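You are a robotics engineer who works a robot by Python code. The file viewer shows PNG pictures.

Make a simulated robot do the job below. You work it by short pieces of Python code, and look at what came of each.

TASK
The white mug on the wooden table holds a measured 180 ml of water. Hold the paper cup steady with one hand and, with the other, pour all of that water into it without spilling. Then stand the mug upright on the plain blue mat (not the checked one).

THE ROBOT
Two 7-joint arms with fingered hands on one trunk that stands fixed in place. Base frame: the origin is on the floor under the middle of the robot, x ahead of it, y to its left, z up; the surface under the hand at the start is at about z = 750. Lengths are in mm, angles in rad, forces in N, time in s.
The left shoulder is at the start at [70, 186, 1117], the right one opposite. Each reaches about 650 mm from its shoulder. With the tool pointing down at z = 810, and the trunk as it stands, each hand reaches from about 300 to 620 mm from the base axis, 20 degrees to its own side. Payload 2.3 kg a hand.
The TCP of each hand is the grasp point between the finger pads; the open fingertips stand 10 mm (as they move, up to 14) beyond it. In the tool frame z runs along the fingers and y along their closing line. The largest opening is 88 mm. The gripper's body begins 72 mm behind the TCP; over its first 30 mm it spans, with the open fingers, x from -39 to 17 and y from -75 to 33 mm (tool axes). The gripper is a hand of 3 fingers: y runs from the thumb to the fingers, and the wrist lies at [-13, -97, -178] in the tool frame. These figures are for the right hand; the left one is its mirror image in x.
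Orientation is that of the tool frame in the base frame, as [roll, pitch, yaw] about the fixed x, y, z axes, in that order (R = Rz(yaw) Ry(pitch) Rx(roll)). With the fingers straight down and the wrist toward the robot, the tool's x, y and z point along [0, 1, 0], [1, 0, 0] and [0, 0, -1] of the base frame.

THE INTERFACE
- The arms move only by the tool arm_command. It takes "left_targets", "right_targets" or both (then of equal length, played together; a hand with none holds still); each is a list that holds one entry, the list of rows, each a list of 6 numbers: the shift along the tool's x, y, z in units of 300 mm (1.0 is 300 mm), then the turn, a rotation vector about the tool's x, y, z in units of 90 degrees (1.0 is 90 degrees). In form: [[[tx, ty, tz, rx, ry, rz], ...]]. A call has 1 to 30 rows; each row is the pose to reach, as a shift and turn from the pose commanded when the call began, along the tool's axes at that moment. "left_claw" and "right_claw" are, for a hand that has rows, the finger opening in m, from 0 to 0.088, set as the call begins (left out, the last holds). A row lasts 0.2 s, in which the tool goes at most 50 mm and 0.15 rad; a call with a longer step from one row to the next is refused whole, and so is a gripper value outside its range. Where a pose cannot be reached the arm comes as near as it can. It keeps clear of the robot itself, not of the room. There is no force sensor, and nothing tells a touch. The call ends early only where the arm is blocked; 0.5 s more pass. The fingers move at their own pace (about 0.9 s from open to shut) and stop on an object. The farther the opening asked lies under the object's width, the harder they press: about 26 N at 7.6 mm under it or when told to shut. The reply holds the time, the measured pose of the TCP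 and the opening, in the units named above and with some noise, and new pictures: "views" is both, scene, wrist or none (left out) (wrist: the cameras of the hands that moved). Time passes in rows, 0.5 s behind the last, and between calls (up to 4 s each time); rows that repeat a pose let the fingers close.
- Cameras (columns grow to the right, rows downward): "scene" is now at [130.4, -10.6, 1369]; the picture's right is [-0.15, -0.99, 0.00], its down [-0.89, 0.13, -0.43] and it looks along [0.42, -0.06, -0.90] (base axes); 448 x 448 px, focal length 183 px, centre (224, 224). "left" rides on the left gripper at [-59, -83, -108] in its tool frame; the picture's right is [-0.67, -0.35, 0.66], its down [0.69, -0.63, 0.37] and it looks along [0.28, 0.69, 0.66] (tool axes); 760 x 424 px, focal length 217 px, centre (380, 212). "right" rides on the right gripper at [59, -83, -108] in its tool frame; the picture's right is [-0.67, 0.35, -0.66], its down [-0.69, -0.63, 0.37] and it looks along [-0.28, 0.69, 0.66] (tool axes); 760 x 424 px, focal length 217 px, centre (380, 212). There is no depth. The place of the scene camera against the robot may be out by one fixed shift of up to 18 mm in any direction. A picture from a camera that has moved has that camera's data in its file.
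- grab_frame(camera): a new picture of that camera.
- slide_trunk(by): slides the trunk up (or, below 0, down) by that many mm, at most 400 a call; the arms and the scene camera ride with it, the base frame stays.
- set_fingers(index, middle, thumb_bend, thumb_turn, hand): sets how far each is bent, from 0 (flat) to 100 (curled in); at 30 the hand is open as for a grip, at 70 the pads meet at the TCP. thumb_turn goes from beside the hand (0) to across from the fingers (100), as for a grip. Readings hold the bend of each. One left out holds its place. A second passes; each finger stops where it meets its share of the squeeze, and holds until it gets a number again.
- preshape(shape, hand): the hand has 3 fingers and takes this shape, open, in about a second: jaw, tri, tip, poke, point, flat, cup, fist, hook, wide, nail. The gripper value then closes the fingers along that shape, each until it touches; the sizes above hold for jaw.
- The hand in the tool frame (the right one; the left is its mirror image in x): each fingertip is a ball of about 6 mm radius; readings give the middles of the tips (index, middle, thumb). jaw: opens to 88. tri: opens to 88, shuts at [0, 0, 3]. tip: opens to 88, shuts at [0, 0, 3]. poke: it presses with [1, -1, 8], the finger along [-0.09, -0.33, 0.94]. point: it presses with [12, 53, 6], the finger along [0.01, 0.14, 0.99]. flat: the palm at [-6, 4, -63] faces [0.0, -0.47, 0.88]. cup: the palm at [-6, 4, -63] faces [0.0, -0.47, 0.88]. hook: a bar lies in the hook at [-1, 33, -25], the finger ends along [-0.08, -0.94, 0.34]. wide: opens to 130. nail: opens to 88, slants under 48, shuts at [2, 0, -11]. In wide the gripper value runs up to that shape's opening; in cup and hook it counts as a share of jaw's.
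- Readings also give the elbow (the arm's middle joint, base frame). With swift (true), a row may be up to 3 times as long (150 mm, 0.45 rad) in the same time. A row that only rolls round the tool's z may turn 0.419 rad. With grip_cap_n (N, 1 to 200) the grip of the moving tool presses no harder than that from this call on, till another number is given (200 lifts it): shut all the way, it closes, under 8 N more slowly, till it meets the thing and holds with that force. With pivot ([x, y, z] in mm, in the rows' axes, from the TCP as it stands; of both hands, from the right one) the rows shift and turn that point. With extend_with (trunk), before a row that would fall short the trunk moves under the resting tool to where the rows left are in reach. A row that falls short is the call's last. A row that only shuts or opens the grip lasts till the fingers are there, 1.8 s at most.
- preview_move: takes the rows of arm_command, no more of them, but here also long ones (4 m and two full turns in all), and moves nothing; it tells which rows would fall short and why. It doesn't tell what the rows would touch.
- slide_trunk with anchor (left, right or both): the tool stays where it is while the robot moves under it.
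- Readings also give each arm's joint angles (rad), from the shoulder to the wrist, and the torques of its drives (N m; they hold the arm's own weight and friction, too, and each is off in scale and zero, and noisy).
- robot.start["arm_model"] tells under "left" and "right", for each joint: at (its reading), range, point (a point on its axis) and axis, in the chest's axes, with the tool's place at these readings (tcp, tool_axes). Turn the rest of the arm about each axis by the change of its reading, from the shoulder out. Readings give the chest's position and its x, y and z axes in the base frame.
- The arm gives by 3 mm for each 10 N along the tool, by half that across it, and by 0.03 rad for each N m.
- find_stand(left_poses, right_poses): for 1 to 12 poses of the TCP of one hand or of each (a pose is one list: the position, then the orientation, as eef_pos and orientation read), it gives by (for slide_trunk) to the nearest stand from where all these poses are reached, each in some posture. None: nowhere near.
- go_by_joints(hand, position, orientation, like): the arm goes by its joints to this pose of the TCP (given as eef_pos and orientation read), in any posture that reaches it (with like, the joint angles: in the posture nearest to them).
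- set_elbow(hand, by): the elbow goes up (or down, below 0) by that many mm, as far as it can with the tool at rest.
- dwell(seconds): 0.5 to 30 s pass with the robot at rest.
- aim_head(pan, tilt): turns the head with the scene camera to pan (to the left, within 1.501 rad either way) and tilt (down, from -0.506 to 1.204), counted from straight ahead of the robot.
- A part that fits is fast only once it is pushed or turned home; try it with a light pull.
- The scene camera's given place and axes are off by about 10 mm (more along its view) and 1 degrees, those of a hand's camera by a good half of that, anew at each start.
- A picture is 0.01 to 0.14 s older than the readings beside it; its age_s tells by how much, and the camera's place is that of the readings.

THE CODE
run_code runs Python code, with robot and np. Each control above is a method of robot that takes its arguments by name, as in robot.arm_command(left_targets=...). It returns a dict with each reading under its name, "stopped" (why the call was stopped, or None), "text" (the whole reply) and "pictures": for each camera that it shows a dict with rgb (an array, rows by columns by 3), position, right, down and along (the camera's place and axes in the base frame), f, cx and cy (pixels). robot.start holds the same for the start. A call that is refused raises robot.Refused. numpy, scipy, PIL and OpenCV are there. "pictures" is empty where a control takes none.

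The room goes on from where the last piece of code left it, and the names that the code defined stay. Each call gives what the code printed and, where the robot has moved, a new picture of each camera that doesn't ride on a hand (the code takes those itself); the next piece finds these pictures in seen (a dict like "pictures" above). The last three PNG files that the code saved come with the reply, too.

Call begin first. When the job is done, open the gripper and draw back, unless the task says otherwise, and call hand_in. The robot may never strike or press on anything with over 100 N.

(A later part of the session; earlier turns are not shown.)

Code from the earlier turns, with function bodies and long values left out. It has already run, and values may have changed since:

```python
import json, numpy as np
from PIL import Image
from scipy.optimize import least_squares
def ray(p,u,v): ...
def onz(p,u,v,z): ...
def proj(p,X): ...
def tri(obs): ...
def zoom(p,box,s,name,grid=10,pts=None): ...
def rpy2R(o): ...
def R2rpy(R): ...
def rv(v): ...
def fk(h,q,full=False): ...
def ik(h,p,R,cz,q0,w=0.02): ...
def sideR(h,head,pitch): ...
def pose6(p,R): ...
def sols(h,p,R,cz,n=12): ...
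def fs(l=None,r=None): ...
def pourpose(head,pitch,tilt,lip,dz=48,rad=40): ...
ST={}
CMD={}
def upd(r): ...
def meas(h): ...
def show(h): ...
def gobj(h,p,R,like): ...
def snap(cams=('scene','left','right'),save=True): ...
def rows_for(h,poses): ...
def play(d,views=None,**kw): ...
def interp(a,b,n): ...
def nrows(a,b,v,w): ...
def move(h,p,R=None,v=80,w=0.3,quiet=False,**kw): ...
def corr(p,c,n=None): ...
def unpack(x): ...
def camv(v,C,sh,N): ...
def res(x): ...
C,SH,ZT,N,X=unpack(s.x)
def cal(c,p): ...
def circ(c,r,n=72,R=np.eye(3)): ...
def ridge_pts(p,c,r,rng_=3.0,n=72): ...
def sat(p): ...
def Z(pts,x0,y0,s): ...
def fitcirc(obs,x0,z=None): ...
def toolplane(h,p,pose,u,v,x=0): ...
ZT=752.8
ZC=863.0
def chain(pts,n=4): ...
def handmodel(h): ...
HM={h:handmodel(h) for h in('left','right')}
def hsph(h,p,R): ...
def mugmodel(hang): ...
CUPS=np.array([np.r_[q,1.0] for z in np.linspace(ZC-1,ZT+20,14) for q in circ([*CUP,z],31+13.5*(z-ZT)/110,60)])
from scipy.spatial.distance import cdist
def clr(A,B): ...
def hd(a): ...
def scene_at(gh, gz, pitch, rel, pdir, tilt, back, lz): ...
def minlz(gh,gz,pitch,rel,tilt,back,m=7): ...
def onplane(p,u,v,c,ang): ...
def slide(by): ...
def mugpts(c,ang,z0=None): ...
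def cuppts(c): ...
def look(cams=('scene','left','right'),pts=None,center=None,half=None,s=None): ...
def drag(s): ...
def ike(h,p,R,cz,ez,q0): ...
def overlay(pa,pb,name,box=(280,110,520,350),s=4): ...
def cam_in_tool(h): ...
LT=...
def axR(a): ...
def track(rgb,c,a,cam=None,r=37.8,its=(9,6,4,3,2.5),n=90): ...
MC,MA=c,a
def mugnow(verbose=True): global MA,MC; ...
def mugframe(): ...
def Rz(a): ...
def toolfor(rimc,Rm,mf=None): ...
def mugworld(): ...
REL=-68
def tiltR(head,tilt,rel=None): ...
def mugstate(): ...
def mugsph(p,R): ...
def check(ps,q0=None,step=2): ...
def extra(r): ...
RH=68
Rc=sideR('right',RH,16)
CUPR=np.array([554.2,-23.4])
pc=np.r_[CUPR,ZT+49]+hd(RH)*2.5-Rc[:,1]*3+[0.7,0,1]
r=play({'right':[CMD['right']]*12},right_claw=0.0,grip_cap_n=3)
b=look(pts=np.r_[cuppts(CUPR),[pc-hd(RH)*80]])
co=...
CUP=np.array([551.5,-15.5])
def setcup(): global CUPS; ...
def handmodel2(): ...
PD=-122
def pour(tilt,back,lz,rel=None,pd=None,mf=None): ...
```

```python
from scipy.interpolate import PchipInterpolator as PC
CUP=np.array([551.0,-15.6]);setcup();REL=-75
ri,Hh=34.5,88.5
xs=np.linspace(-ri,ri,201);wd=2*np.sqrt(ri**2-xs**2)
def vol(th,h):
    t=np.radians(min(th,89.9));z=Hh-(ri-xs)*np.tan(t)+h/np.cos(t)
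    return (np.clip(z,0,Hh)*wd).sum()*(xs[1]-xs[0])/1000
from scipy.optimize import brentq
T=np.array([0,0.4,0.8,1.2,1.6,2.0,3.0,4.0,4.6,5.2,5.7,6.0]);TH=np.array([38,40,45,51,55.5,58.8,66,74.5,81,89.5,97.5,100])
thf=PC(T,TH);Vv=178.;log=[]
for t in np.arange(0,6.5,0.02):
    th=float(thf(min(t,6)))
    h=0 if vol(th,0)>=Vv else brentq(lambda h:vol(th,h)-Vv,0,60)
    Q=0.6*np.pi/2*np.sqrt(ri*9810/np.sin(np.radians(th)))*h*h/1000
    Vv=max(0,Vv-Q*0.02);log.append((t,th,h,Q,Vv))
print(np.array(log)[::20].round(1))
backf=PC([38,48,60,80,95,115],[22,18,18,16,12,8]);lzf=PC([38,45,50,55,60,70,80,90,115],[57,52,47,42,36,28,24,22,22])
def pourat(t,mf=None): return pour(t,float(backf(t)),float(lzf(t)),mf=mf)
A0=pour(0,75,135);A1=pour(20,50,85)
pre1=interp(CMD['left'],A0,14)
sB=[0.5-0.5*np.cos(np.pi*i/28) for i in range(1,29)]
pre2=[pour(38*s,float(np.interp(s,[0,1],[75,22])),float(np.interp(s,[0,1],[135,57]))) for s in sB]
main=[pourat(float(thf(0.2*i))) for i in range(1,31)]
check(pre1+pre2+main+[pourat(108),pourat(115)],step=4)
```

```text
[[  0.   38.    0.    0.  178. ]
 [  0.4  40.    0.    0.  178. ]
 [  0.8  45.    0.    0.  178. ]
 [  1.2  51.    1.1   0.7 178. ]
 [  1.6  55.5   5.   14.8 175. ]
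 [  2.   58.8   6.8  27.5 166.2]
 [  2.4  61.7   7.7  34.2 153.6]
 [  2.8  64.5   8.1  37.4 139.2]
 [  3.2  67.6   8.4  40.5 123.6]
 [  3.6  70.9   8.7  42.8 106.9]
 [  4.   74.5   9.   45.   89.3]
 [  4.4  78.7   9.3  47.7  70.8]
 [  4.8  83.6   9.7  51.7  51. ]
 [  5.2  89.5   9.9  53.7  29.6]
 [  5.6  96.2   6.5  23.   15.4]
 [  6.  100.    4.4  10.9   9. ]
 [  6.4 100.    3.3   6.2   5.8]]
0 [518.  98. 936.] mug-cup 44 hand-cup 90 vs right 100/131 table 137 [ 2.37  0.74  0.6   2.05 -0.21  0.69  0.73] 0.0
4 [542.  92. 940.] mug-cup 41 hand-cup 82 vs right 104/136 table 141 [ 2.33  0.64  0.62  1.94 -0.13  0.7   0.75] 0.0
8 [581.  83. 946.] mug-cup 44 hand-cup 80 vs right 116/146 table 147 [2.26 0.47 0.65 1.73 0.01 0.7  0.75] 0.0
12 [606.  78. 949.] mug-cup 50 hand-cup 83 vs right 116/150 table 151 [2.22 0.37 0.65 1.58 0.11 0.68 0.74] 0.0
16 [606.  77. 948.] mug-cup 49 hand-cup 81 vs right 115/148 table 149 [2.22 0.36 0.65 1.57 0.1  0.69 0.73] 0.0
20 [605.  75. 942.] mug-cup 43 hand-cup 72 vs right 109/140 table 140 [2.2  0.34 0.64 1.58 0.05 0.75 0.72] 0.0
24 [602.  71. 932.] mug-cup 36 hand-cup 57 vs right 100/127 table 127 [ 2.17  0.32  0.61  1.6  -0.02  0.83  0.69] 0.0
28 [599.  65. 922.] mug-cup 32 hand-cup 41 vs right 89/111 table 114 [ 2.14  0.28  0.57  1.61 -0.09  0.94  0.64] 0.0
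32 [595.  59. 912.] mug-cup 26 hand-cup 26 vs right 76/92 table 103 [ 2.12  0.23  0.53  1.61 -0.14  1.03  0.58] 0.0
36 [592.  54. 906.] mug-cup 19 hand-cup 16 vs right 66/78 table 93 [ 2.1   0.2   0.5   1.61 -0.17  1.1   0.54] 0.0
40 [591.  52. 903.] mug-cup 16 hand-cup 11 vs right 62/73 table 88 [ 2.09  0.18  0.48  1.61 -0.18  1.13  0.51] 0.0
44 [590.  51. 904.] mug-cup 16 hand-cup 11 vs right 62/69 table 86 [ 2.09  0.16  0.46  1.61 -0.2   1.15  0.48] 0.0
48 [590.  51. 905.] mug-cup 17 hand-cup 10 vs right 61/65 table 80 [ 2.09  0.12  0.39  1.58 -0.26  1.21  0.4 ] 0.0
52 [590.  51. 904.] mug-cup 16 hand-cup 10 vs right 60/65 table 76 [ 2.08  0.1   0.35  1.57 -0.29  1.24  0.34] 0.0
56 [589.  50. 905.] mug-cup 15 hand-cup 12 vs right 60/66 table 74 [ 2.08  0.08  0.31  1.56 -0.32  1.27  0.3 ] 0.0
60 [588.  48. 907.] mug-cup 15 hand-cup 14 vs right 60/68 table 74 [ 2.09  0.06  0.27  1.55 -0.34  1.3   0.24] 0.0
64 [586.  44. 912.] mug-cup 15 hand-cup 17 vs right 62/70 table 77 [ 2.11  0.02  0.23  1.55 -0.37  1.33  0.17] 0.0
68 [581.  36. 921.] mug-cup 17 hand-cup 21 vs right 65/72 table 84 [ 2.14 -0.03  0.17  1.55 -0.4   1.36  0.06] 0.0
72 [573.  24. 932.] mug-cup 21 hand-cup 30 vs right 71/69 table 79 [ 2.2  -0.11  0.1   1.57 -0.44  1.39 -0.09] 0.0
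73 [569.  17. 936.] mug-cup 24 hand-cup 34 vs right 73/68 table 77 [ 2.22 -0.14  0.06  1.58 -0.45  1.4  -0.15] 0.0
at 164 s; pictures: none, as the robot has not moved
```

```python
r=play({'left':interp(CMD['left'],pour(0,75,135),20)});show('left');print(extra(r));mugnow();mugstate()
def appr(t): return pour(t,float(np.interp(t,[0,38],[75,22])),float(np.interp(t,[0,38],[135,59])))
r=play({'left':interp(CMD['left'],appr(0),3)+[appr(30*(0.5-0.5*np.cos(np.pi*i/24))) for i in range(1,25)]});show('left');print(extra(r));mugnow();mugstate()
def rimpts():
    c,Rm=mugworld();return circ(c,37.8,36,Rm)
b=look(pts=np.r_[cuppts(CUP),rimpts()])
```

```text
left [608.   78.1 950.4] err [1.3 0.5 0.8] [-0.1 -0.  -0.1] w 57.5 q [2.244, 0.368, 0.649, 1.59, 0.112, 0.682, 0.74] el [252.1, 255.5, 1047.6] stop None chest 927.9
["left joints allow a turn about the tool's z of: [1.745, -1.571]"]
t 168.4 [-48.3   3.8  -2.1] pitch 3.7 roll -1.2 x0 [4.7 1. ] 0.24 84 57.5 [[-3.3, 49.6, 2.4], [10.4, 46.4, 3.9], [1.3, -35.1, 3.6]]
rim [612.8  79.9 998.6] tilt 1.1 toward -46
left [595.6  59.5 911.5] err [ 0.6  0.7 -1.6] [-0.3 -0.  -0.1] w 57.5 q [2.121, 0.246, 0.534, 1.625, -0.175, 1.054, 0.585] el [275.5, 229.2, 1028.3] stop None chest 927.9
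["left joints allow a turn about the tool's z of: [1.745, -1.047]"]
t 173.9 [-48.5   4.6  -2.5] pitch 3.6 roll -1.0 x0 [5.5 0.6] 0.64 82 57.5 [[-3.3, 49.6, 2.4], [10.4, 46.4, 3.9], [1.3, -35.1, 3.6]]
rim [586.9  42.  956.1] tilt 29.7 toward -122
scene box [169, 108, 272, 245] scale 7
left box [337, 116, 687, 424] scale 2
right box [52, 38, 460, 363] scale 2
at 174 s; pictures: scene, scene.png, left.png, right.png
```

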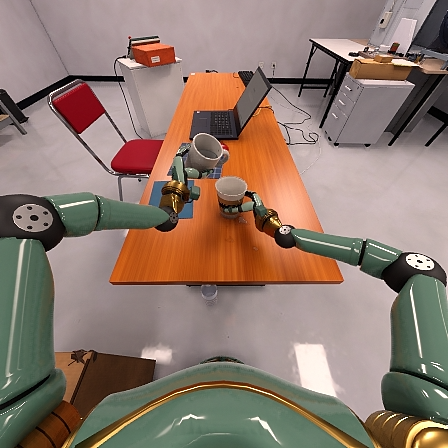

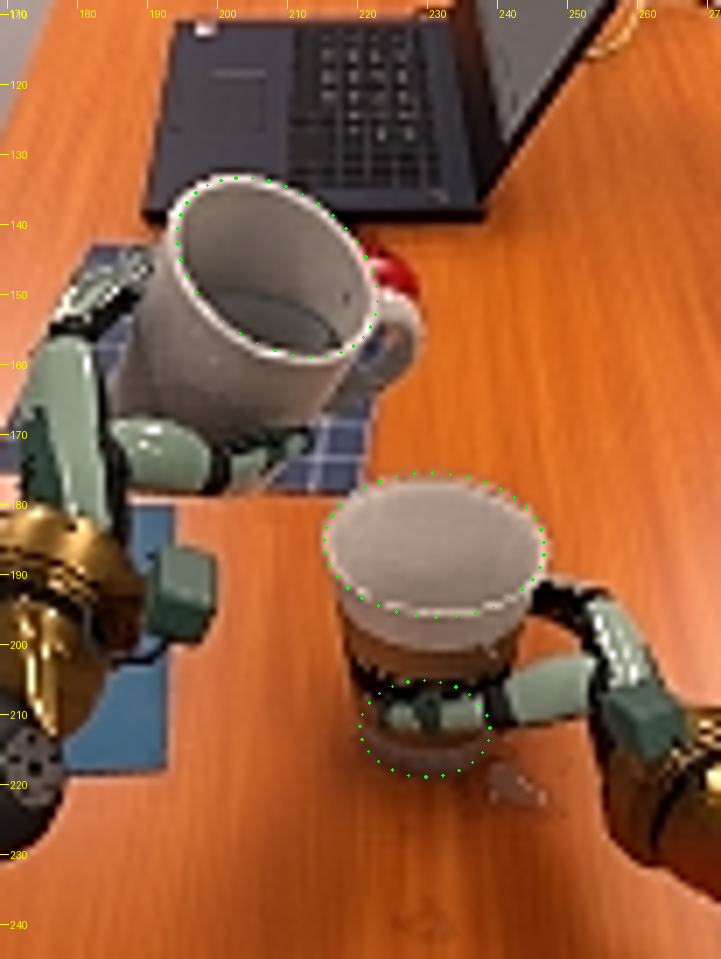

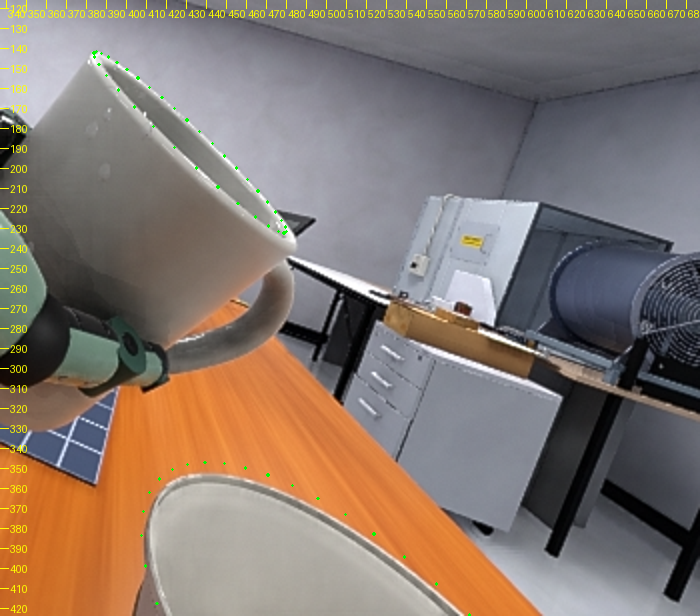

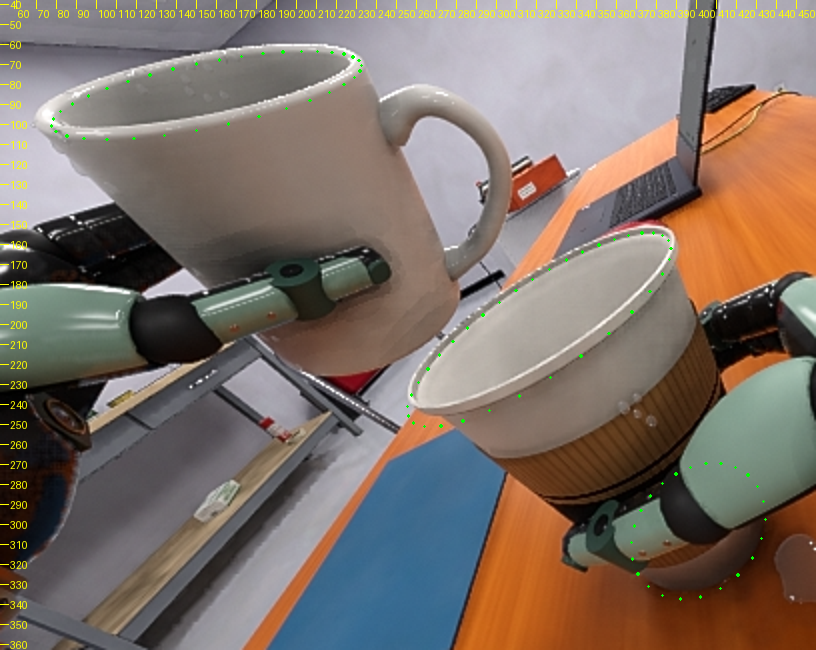

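```python
backf=PC([39,48,60,80,95,115],[21,18,18,16,12,8]);lzf=PC([39,45,50,55,60,70,80,90,115],[58,54,49,44,38,30,25,23,23])
r=play({'left':interp(CMD['left'],pourat(39),14)});show('left');print(extra(r));mugnow();mugstate()
c,Rm=mugworld();rp=circ(c,37.8,360,Rm);lip=rp[rp[:,2].argmin()];print('lip',lip,'from cup centre',(lip[:2]-CUP),lip[2]-ZC)
T=np.array([0,0.4,0.8,1.2,1.6,2.0,3.0,4.0,5.0,5.6,6.0]);TH=np.array([39,41.5,47,53,57,60,66.5,73.5,82,88.5,92])
thf=PC(T,TH)
main=[pourat(float(thf(0.2*i))) for i in range(1,31)]
print(robot.preview_move(left_targets=[rows_for('left',main)])['text'])
print(robot.preview_move(left_targets=[rows_for('left',[pourat(t) for t in(50,60,70,80,90,100,108,116)])])['text'])
check(main,step=5)
b=look(pts=np.r_[cuppts(CUP),rimpts()])
```

```text
left [590.4  52.1 903.9] err [ 0.2  1.4 -0.1] [0.3 0.  0. ] w 57.5 q [2.1, 0.195, 0.487, 1.627, -0.215, 1.147, 0.506] el [273.9, 220.1, 1025.7] stop None chest 927.9
["left joints allow a turn about the tool's z of: [1.745, -2.793]"]
t 177.1 [-48.6   5.4  -1.3] pitch 3.7 roll -0.8 x0 [6.  1.8] 0.66 81 57.5 [[-3.3, 49.6, 2.4], [10.4, 46.4, 3.9], [1.7, -35.4, 2.6]]
rim [579.3  28.  945. ] tilt 39.0 toward -122
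lip [563.727   3.076 921.186] from cup centre [12.727 18.676] 58.185932894657185
every row is in reach
left fingertips at the last pose, as now bent (base frame): [[590.0, 25.0, 967.0], [598.0, 37.0, 964.0], [576.0, 42.0, 886.0]]
every row is in reach
left fingertips at the last pose, as now bent (base frame): [[568.0, -10.0, 977.0], [576.0, 2.0, 980.0], [571.0, 34.0, 906.0]]
0 [589.  51. 904.] mug-cup 17 hand-cup 12 vs right 63/73 table 85 [ 2.08  0.19  0.48  1.61 -0.22  1.15  0.5 ] 0.0
5 [589.  51. 906.] mug-cup 19 hand-cup 11 vs right 63/68 table 79 [ 2.08  0.14  0.4   1.58 -0.29  1.21  0.41] 0.0
10 [589.  51. 905.] mug-cup 18 hand-cup 11 vs right 62/69 table 74 [ 2.08  0.12  0.35  1.56 -0.34  1.25  0.34] 0.0
15 [588.  50. 906.] mug-cup 17 hand-cup 13 vs right 61/70 table 73 [ 2.08  0.09  0.31  1.55 -0.37  1.28  0.29] 0.0
20 [586.  47. 909.] mug-cup 16 hand-cup 15 vs right 62/72 table 74 [ 2.09  0.07  0.27  1.54 -0.39  1.3   0.23] 0.0
25 [584.  43. 914.] mug-cup 16 hand-cup 18 vs right 63/74 table 78 [ 2.11  0.03  0.22  1.54 -0.42  1.33  0.15] 0.0
29 [580.  37. 920.] mug-cup 17 hand-cup 21 vs right 66/74 table 84 [ 2.14 -0.    0.18  1.55 -0.44  1.35  0.07] 0.0
scene box [176, 112, 272, 245] scale 7
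left box [361, 117, 706, 424] scale 2
right box [70, 38, 460, 363] scale 2
at 178 s; pictures: scene, scene.png, left.png, right.png
```

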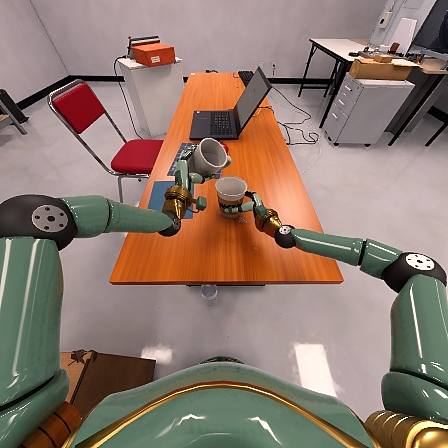

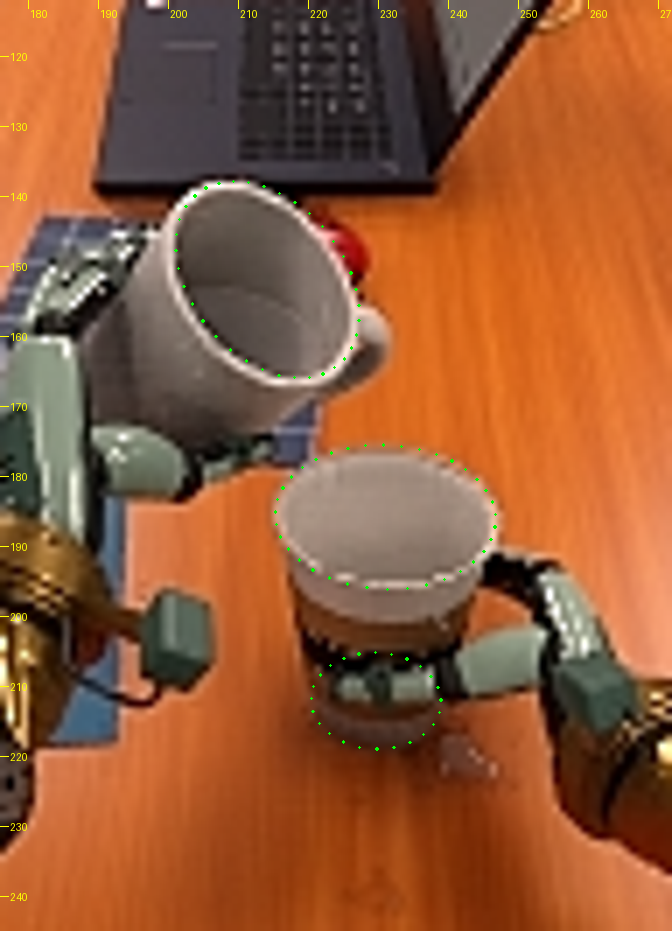

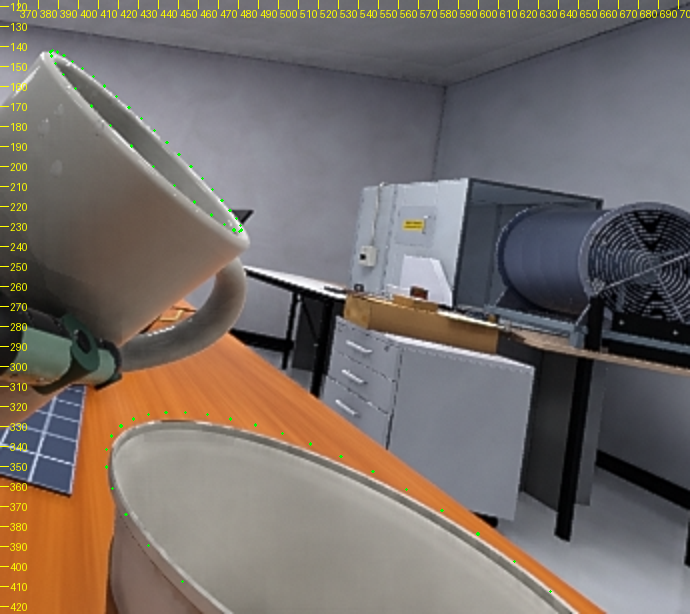

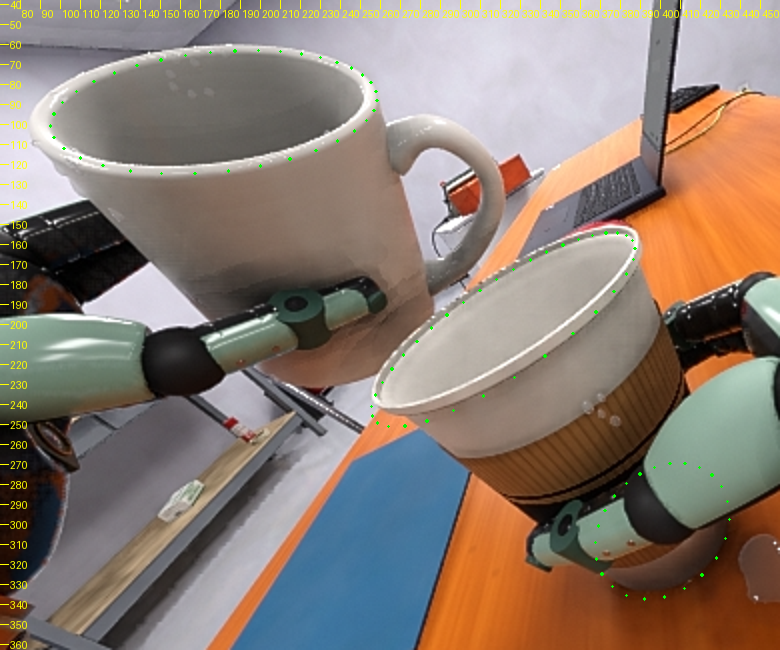

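```python
MC=np.array([-48.4,4.5,-1.9]);mf=mugframe()
main=[pourat(float(thf(0.2*i)),mf) for i in range(1,31)]
tail=[pourat(92+22*(0.5-0.5*np.cos(np.pi*i/16)),mf) for i in range(1,17)]
r=play({'left':main},views='both');mid=r['pictures'];tm=ST['time_s'];e1=extra(r);em=meas('left')[0]-CMD['left'][0]
if not r['stopped'] and np.linalg.norm(em)<6:
    r=play({'left':tail})
print(tm,e1,em);show('left');show('right');print(extra(r))
Image.fromarray(mid['scene']['rgb']).crop((170,110,280,245)).resize((880,1080),Image.BICUBIC).save('mid.png')
b=look(('scene','right'),pts=np.r_[cuppts(CUP),rimpts()])
Image.fromarray(mid['scene']['rgb']).crop((170,110,280,245)).resize((880,1080),Image.BICUBIC).save('mid.png')
```

```text
183.9 ["left joints allow a turn about the tool's z of: [2.269, -6.283]"] [ 1.489 -0.588 -1.722]
left [570.4  19.3 935.6] err [ 1.   0.7 -0.5] [-0.1  0.2 -0. ] w 57.0 q [2.238, -0.105, 0.082, 1.587, -0.499, 1.384, -0.14] el [262.2, 161.2, 1053.4] stop None chest 926.8
right [554.  -20.6 803.6] err [ 0.9 -0.6  0.8] [-0.1  0.1 -0.1] w 68.3 q [1.548, 0.627, 1.237, 1.635, -0.222, 0.496, 0.147] el [267.2, -301.9, 915.2] stop None chest 926.8
["left joints allow a turn about the tool's z of: [1.222, -6.283]"]
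scene box [190, 130, 272, 244] scale 8
right box [103, 0, 460, 363] scale 2
at 188 s; pictures: scene, scene.png, right.png, mid.png
```

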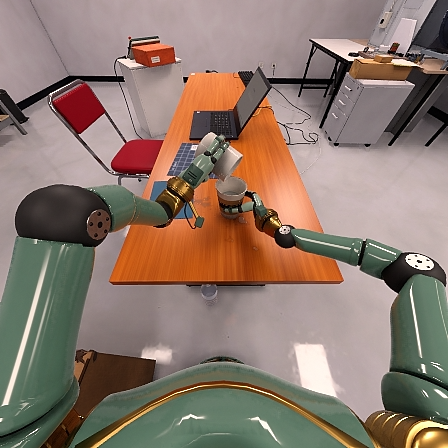

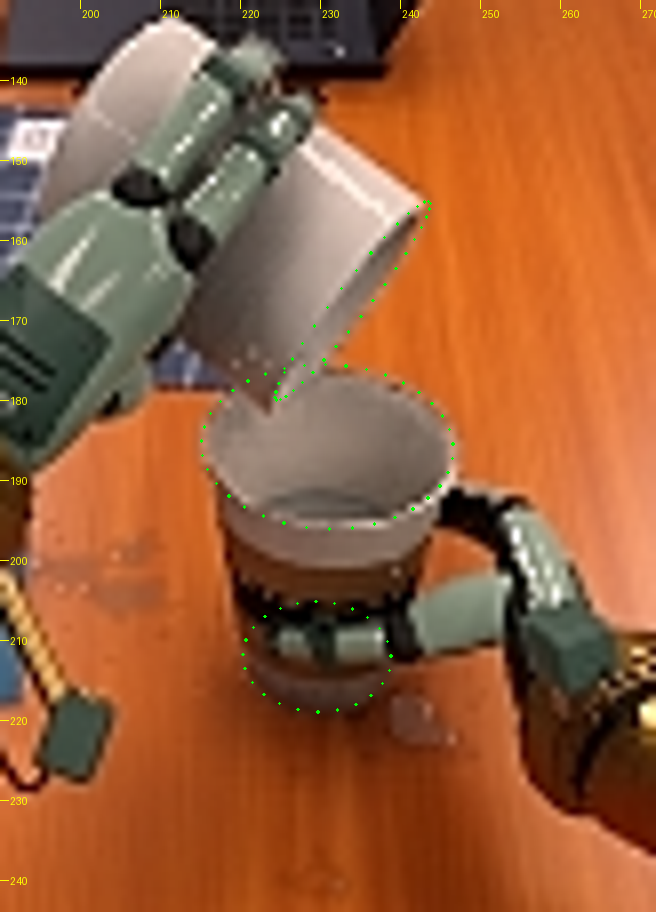

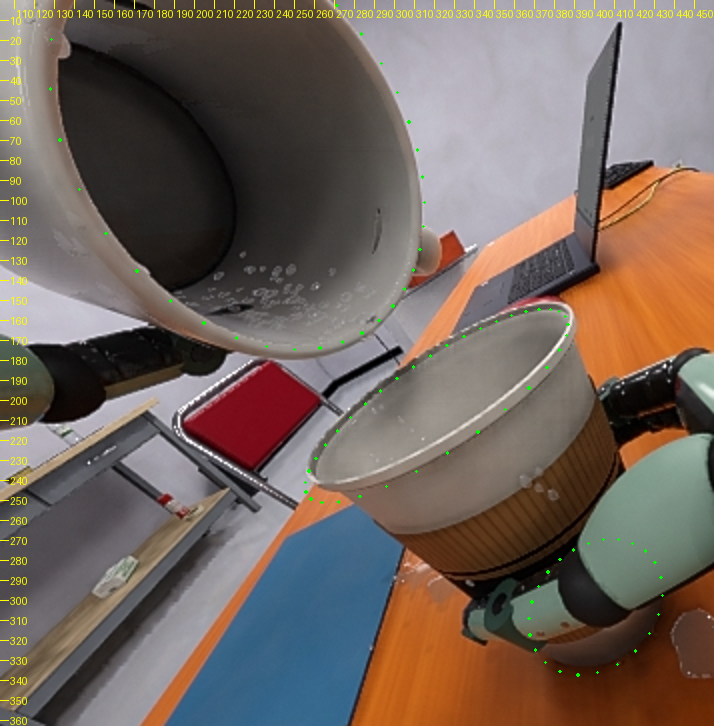

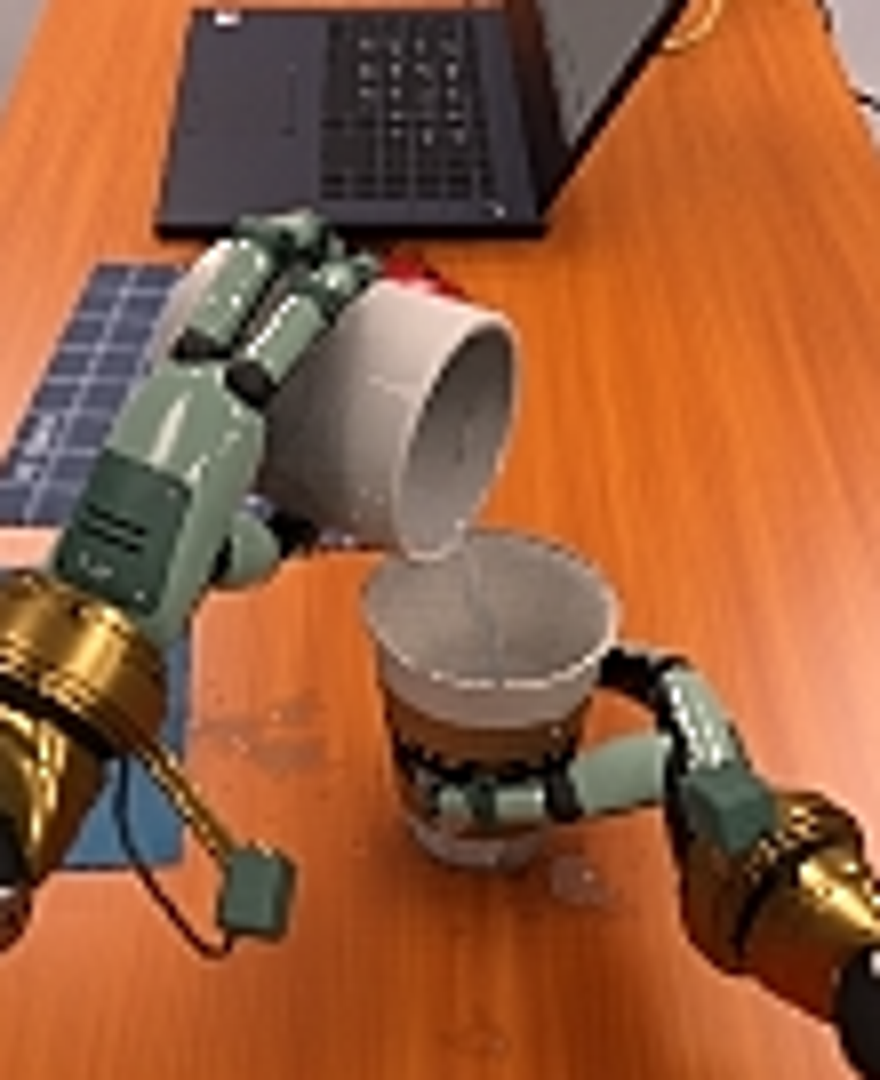

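```python
ps=[pour(114+10*(0.5-0.5*np.cos(np.pi*i/10)),7,23,mf=mf) for i in range(1,11)]
check(ps,step=9)
r=play({'left':ps});show('left');print(extra(r))
upd(robot.dwell(seconds=4))
B=snap()
```

```text
0 [569.  17. 936.] mug-cup 24 hand-cup 34 vs right 73/71 table 80 [ 2.22 -0.11  0.08  1.58 -0.5   1.38 -0.15] 0.0
9 [564.  10. 941.] mug-cup 27 hand-cup 41 vs right 74/70 table 78 [ 2.26 -0.16  0.04  1.59 -0.52  1.39 -0.24] 0.0
9 [564.  10. 941.] mug-cup 27 hand-cup 41 vs right 74/70 table 78 [ 2.26 -0.16  0.04  1.59 -0.52  1.39 -0.24] 0.0
left [564.6   8.9 940.9] err [ 0.7 -1.   0.2] [-0.2  0.1  0. ] w 57.0 q [2.274, -0.162, 0.038, 1.606, -0.518, 1.396, -0.241] el [258.7, 146.9, 1056.5] stop None chest 926.8
["left joints allow a turn about the tool's z of: [0.698, -6.283]"]
at 194 s; pictures: scene, scene.png, left.png, right.png
```

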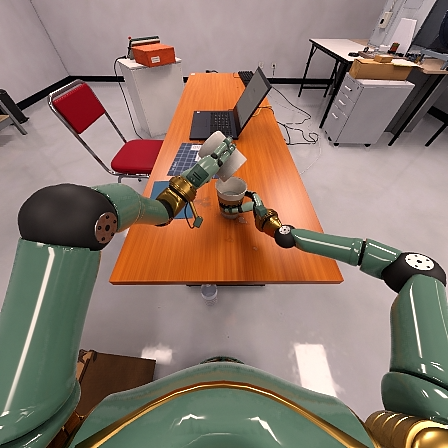

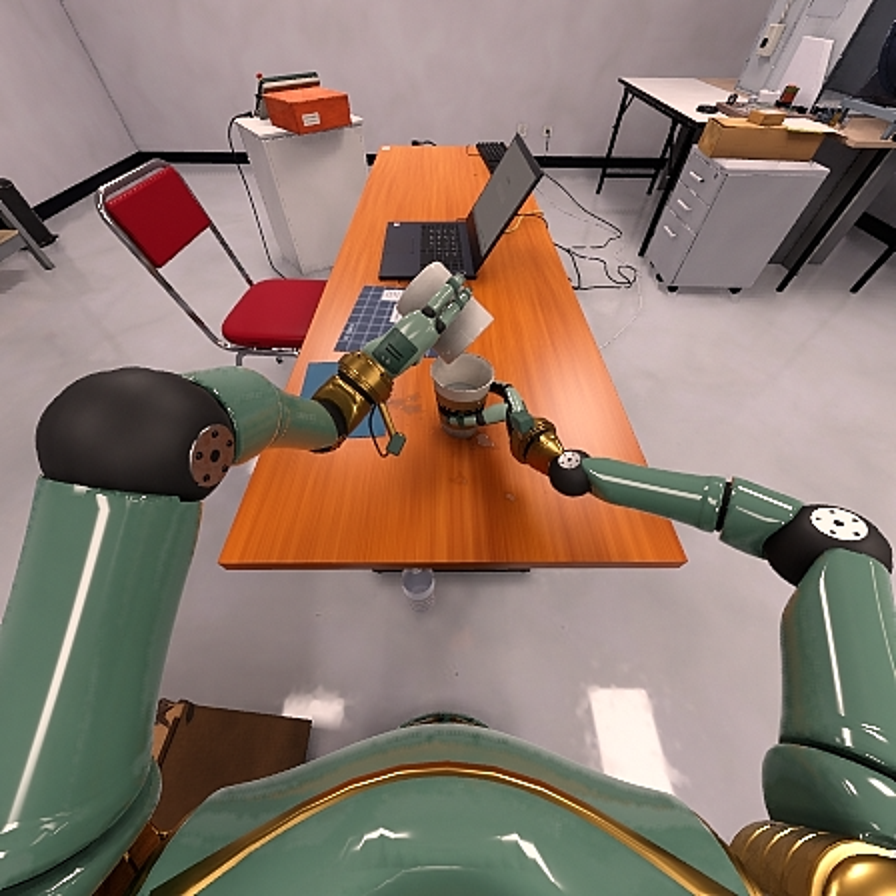

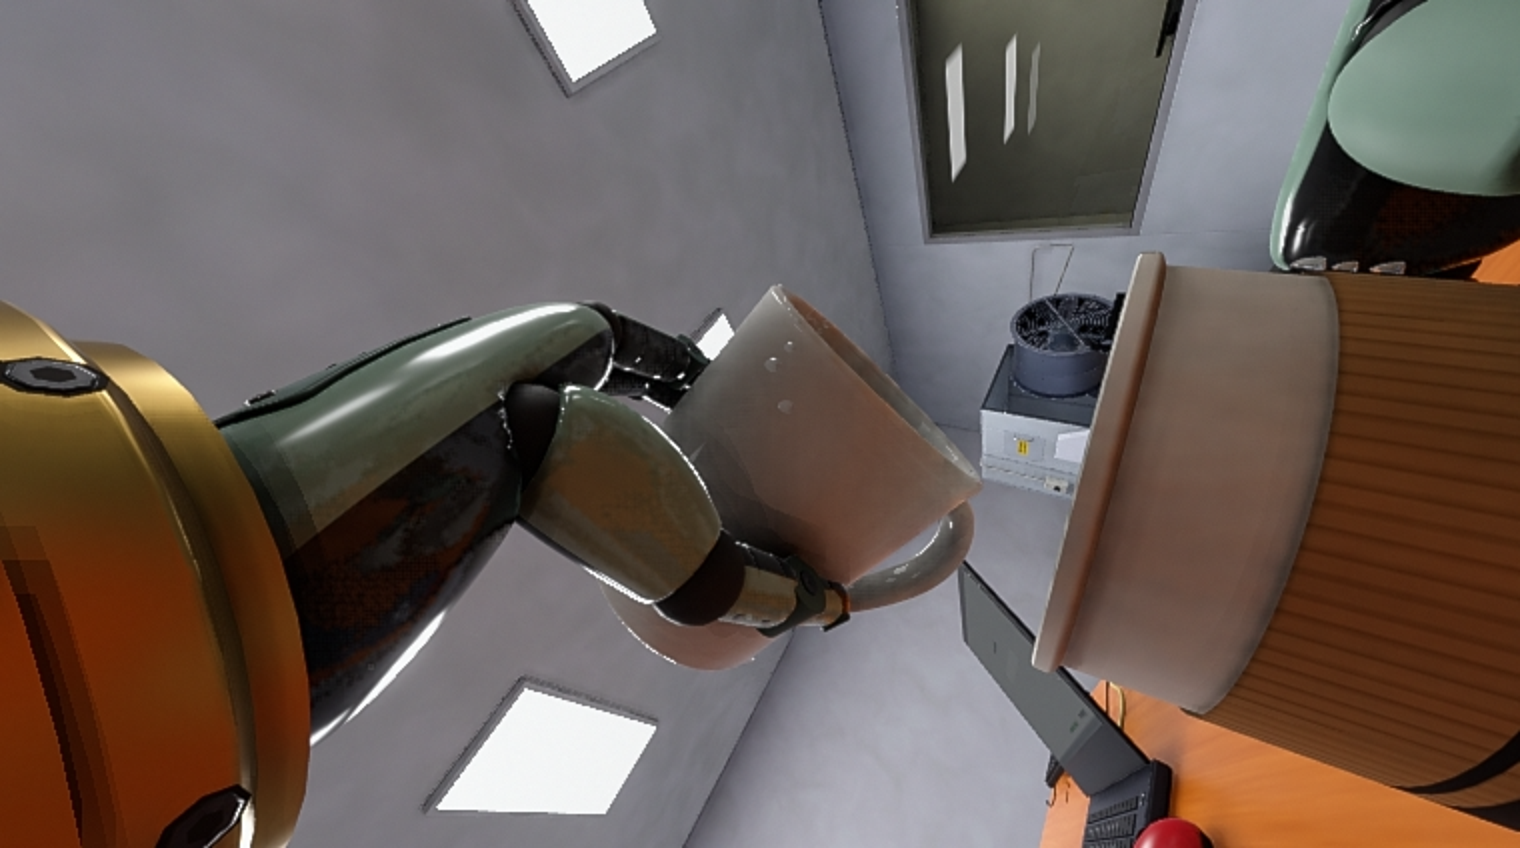

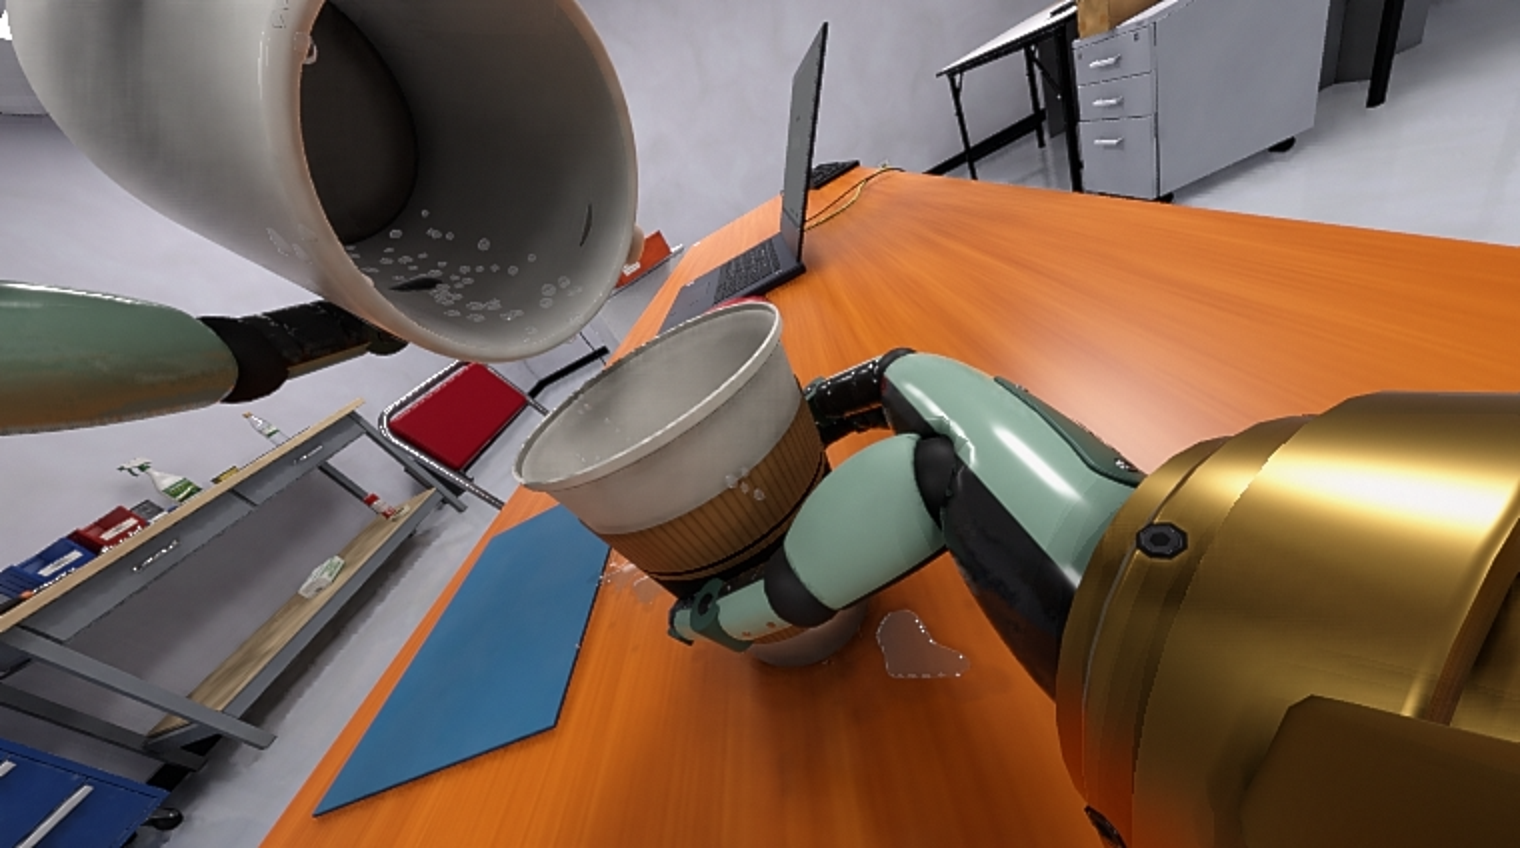

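```python
bk=PC([0,20,39,60,80,95,124],[80,52,26,20,16,12,7]);lk=PC([0,20,39,60,80,100,124],[138,104,68,46,32,26,23])
ps=[pour(t,float(bk(t)),float(lk(t)),mf=mf) for t in [124*(0.5+0.5*np.cos(np.pi*i/30)) for i in range(1,31)]]
print(min(min(clr(mugsph(p,R),CUPS),clr(hsph('left',p,R),CUPS)) for p,R in ps))
r=play({'left':ps});show('left');print(extra(r));rgb=mugnow();mugstate()
b=look(('scene','right'),pts=np.r_[cuppts(CUP),rimpts()])
q=dict(LT,rgb=rgb)
zoom(q,(270,120,510,345),5,'c.png',pts=proj(q,np.r_[circ(MC,37.8,60,axR(MA)),circ(MC-MA*91.5,37.6,60,axR(MA))]))
```

```text
18.422794544618732
left [609.2  83.8 953.1] err [0.3 1.9 0.5] [-0.  -0.2  0.1] w 57.0 q [2.231, 0.384, 0.656, 1.576, 0.072, 0.686, 0.761] el [252.0, 259.2, 1045.9] stop None chest 926.8
["left joints allow a turn about the tool's z of: [1.745, -1.571]"]
t 200.5 [-46.7   4.2 -19.2] pitch -2.0 roll 3.4 x0 [  1.4 -20.9] 0.88 72 57.0 [[-5.3, 41.9, 2.9], [10.5, 43.3, 3.0], [-0.1, -38.1, 2.8]]
rim [ 601.5   98.9 1000.9] tilt 6.9 toward -11
scene box [142, 94, 272, 245] scale 6
right box [0, 0, 460, 363] scale 2
at 201 s; pictures: scene, scene.png, right.png, c.png
```

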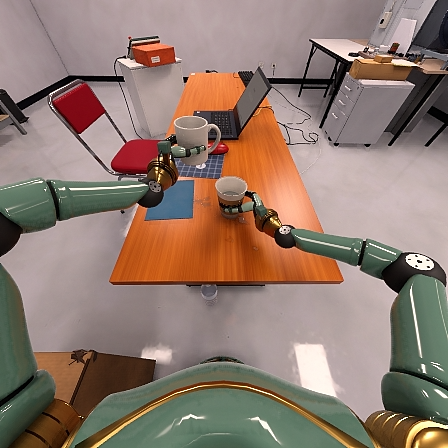

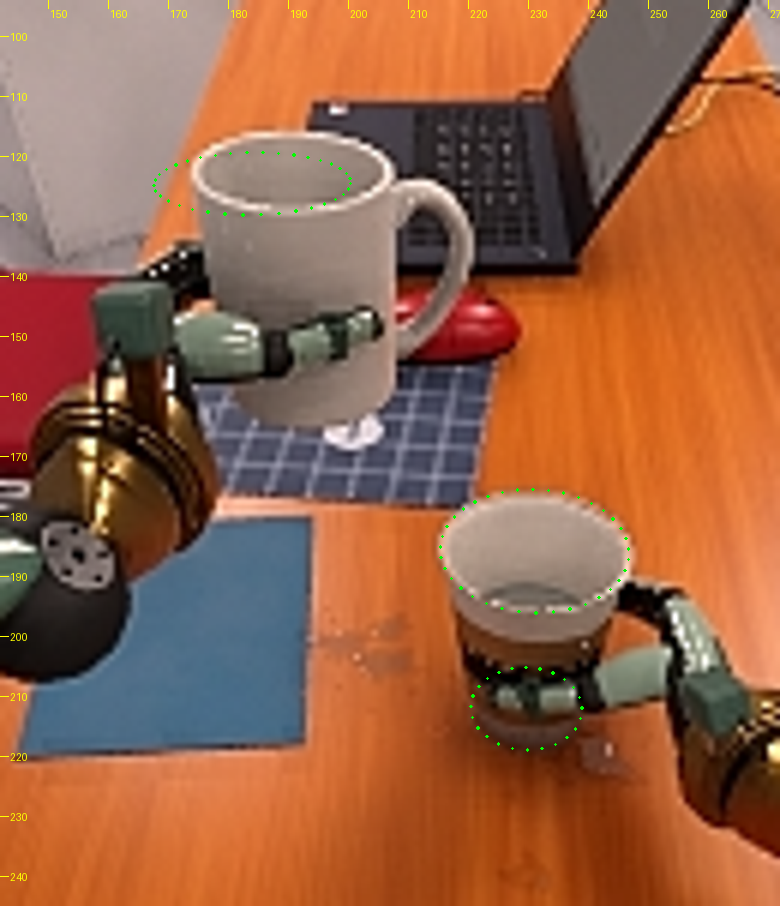

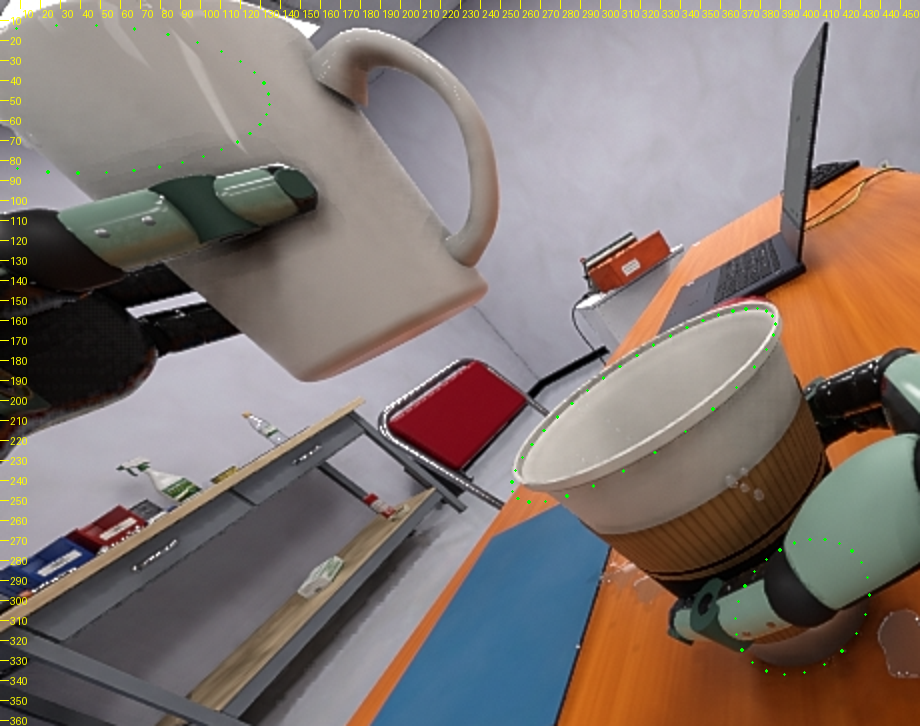

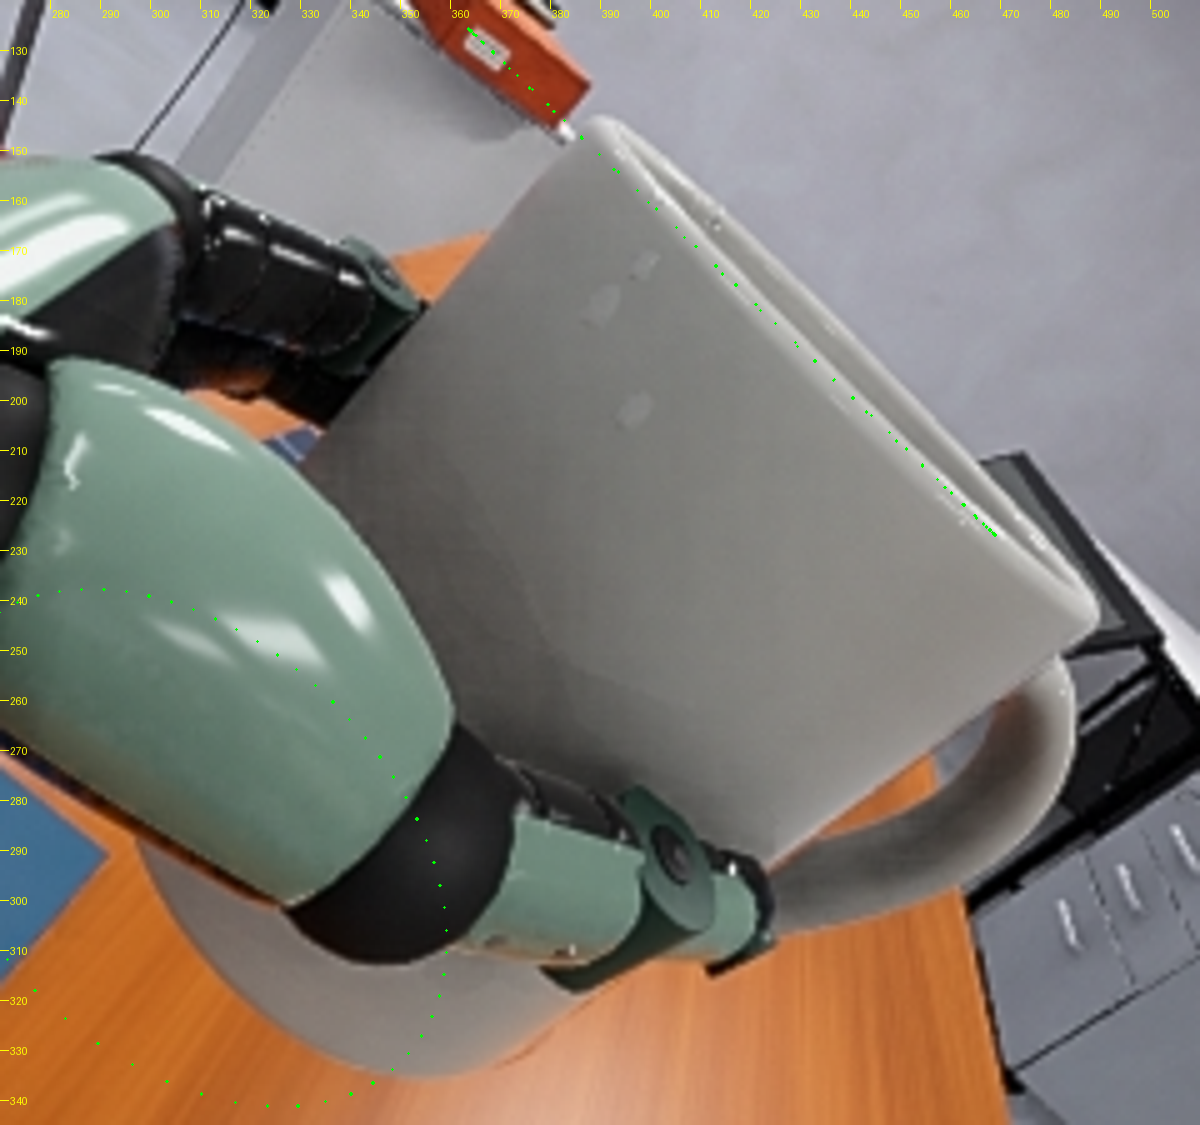

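```python
rimp=np.array(Z([(600,127),(660,200),(760,315),(880,440),(1000,555),(1080,612),(1040,545),(940,440),(830,325),(715,215),(640,148)],270,120,5))
basep=np.array(Z([(150,890),(230,1000),(330,1060),(420,1078),(500,1062),(570,1015)],270,120,5))
sidep=np.array(Z([(570,145),(440,290),(310,460),(1060,650),(900,755),(790,845)],270,120,5))
def f(x):
    c=x[:3];a=np.array([-1,x[3],x[4]]);a/=np.linalg.norm(a);Bm=axR(a)
    r1=cdist(rimp,proj(LT,circ(c,37.8,1500,Bm))).min(1);r2=cdist(basep,proj(LT,circ(c-a*91.5,37.6,1500,Bm))).min(1)
    r3=[]
    for u,v in sidep:
        o,d=ray(LT,u,v);n=np.cross(d,a);r3.append((abs((c-o)@n)/np.linalg.norm(n)-x[5])*1.6)
    return np.r_[r1,r2,r3]
s=least_squares(f,[-47,2,2,0,0.02,39],diff_step=None,x_scale=[1,1,1,.02,.02,1],loss='soft_l1')
MC=s.x[:3];MA=np.array([-1,s.x[3],s.x[4]]);MA/=np.linalg.norm(MA)
print(s.x,np.sqrt((s.fun**2).mean()),'pitch',np.degrees(np.arctan2(-MA[2],-MA[0])));mugstate()
zoom(q,(270,120,510,345),5,'c.png',pts=proj(q,np.r_[circ(MC,37.8,60,axR(MA)),circ(MC-MA*91.5,37.6,60,axR(MA))]))
MAT=np.mean([X[k] for k in('mFL','mFR','mNL','mNR')],0);print(MAT)
for head in(-47,-35,-25):
  for lean in(0,6,10):
    Rm=rv(np.cross([0,0,1],hd(head))*np.radians(lean))@Rz(head)
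    p,R=toolfor(np.r_[MAT[:2],754.8+38*np.sin(np.radians(lean))]+Rm@[0,0,94.2],Rm)
    H=hsph('left',p,R);q_,e=ik('left',p,R,927,np.array([1.7,0.7,1.0,1.6,0,0.6,0.3]))
    print(head,lean,p.round(),'table',round((H[:,2]-H[:,3]).min()-ZT,1),q_.round(2),round(e,3),(fk('left',q_,True)[2][3]+[8,0,927]).round())
```

```text
[-48.684   0.321  -2.073  -0.008  -0.014  38.718] 1.4488158106540008 pitch 0.8084910974449367
rim [ 610.5   83.7 1001.8] tilt 2.8 toward -44
[610.941 181.776 754.6  ]
-47 0 [611. 180. 800.] table -0.4 [ 1.45  0.75  1.13  1.32 -0.8   0.64  0.95] 0.001 [253. 326. 896.]
-47 6 [615. 177. 804.] table 15.3 [ 1.47  0.77  1.2   1.36 -0.59  0.53  0.67] 0.001 [251. 330. 902.]
-47 10 [617. 175. 806.] table 25.6 [ 1.53  0.77  1.17  1.38 -0.42  0.5   0.5 ] 0.001 [253. 329. 912.]
-35 0 [612. 180. 800.] table -0.4 [ 1.48  0.67  1.09  1.42 -0.44  0.92  0.68] 0.0 [264. 312. 899.]
-35 6 [616. 178. 804.] table 15.3 [ 1.55  0.68  1.08  1.46 -0.27  0.86  0.52] 0.0 [265. 313. 913.]
-35 10 [618. 176. 806.] table 25.6 [ 1.61  0.67  1.05  1.47 -0.15  0.83  0.41] 0.0 [266. 311. 924.]
-25 0 [612. 181. 800.] table -0.4 [ 1.49  0.57  1.08  1.43 -0.25  1.15  0.59] 0.0 [276. 292. 900.]
-25 6 [616. 179. 804.] table 15.3 [ 1.56  0.57  1.06  1.46 -0.1   1.1   0.46] 0.0 [277. 292. 915.]
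-25 10 [619. 177. 806.] table 25.6 [1.62 0.56 1.04 1.46 0.01 1.06 0.37] 0.0 [278. 291. 926.]
at 201 s; pictures: c.png
```

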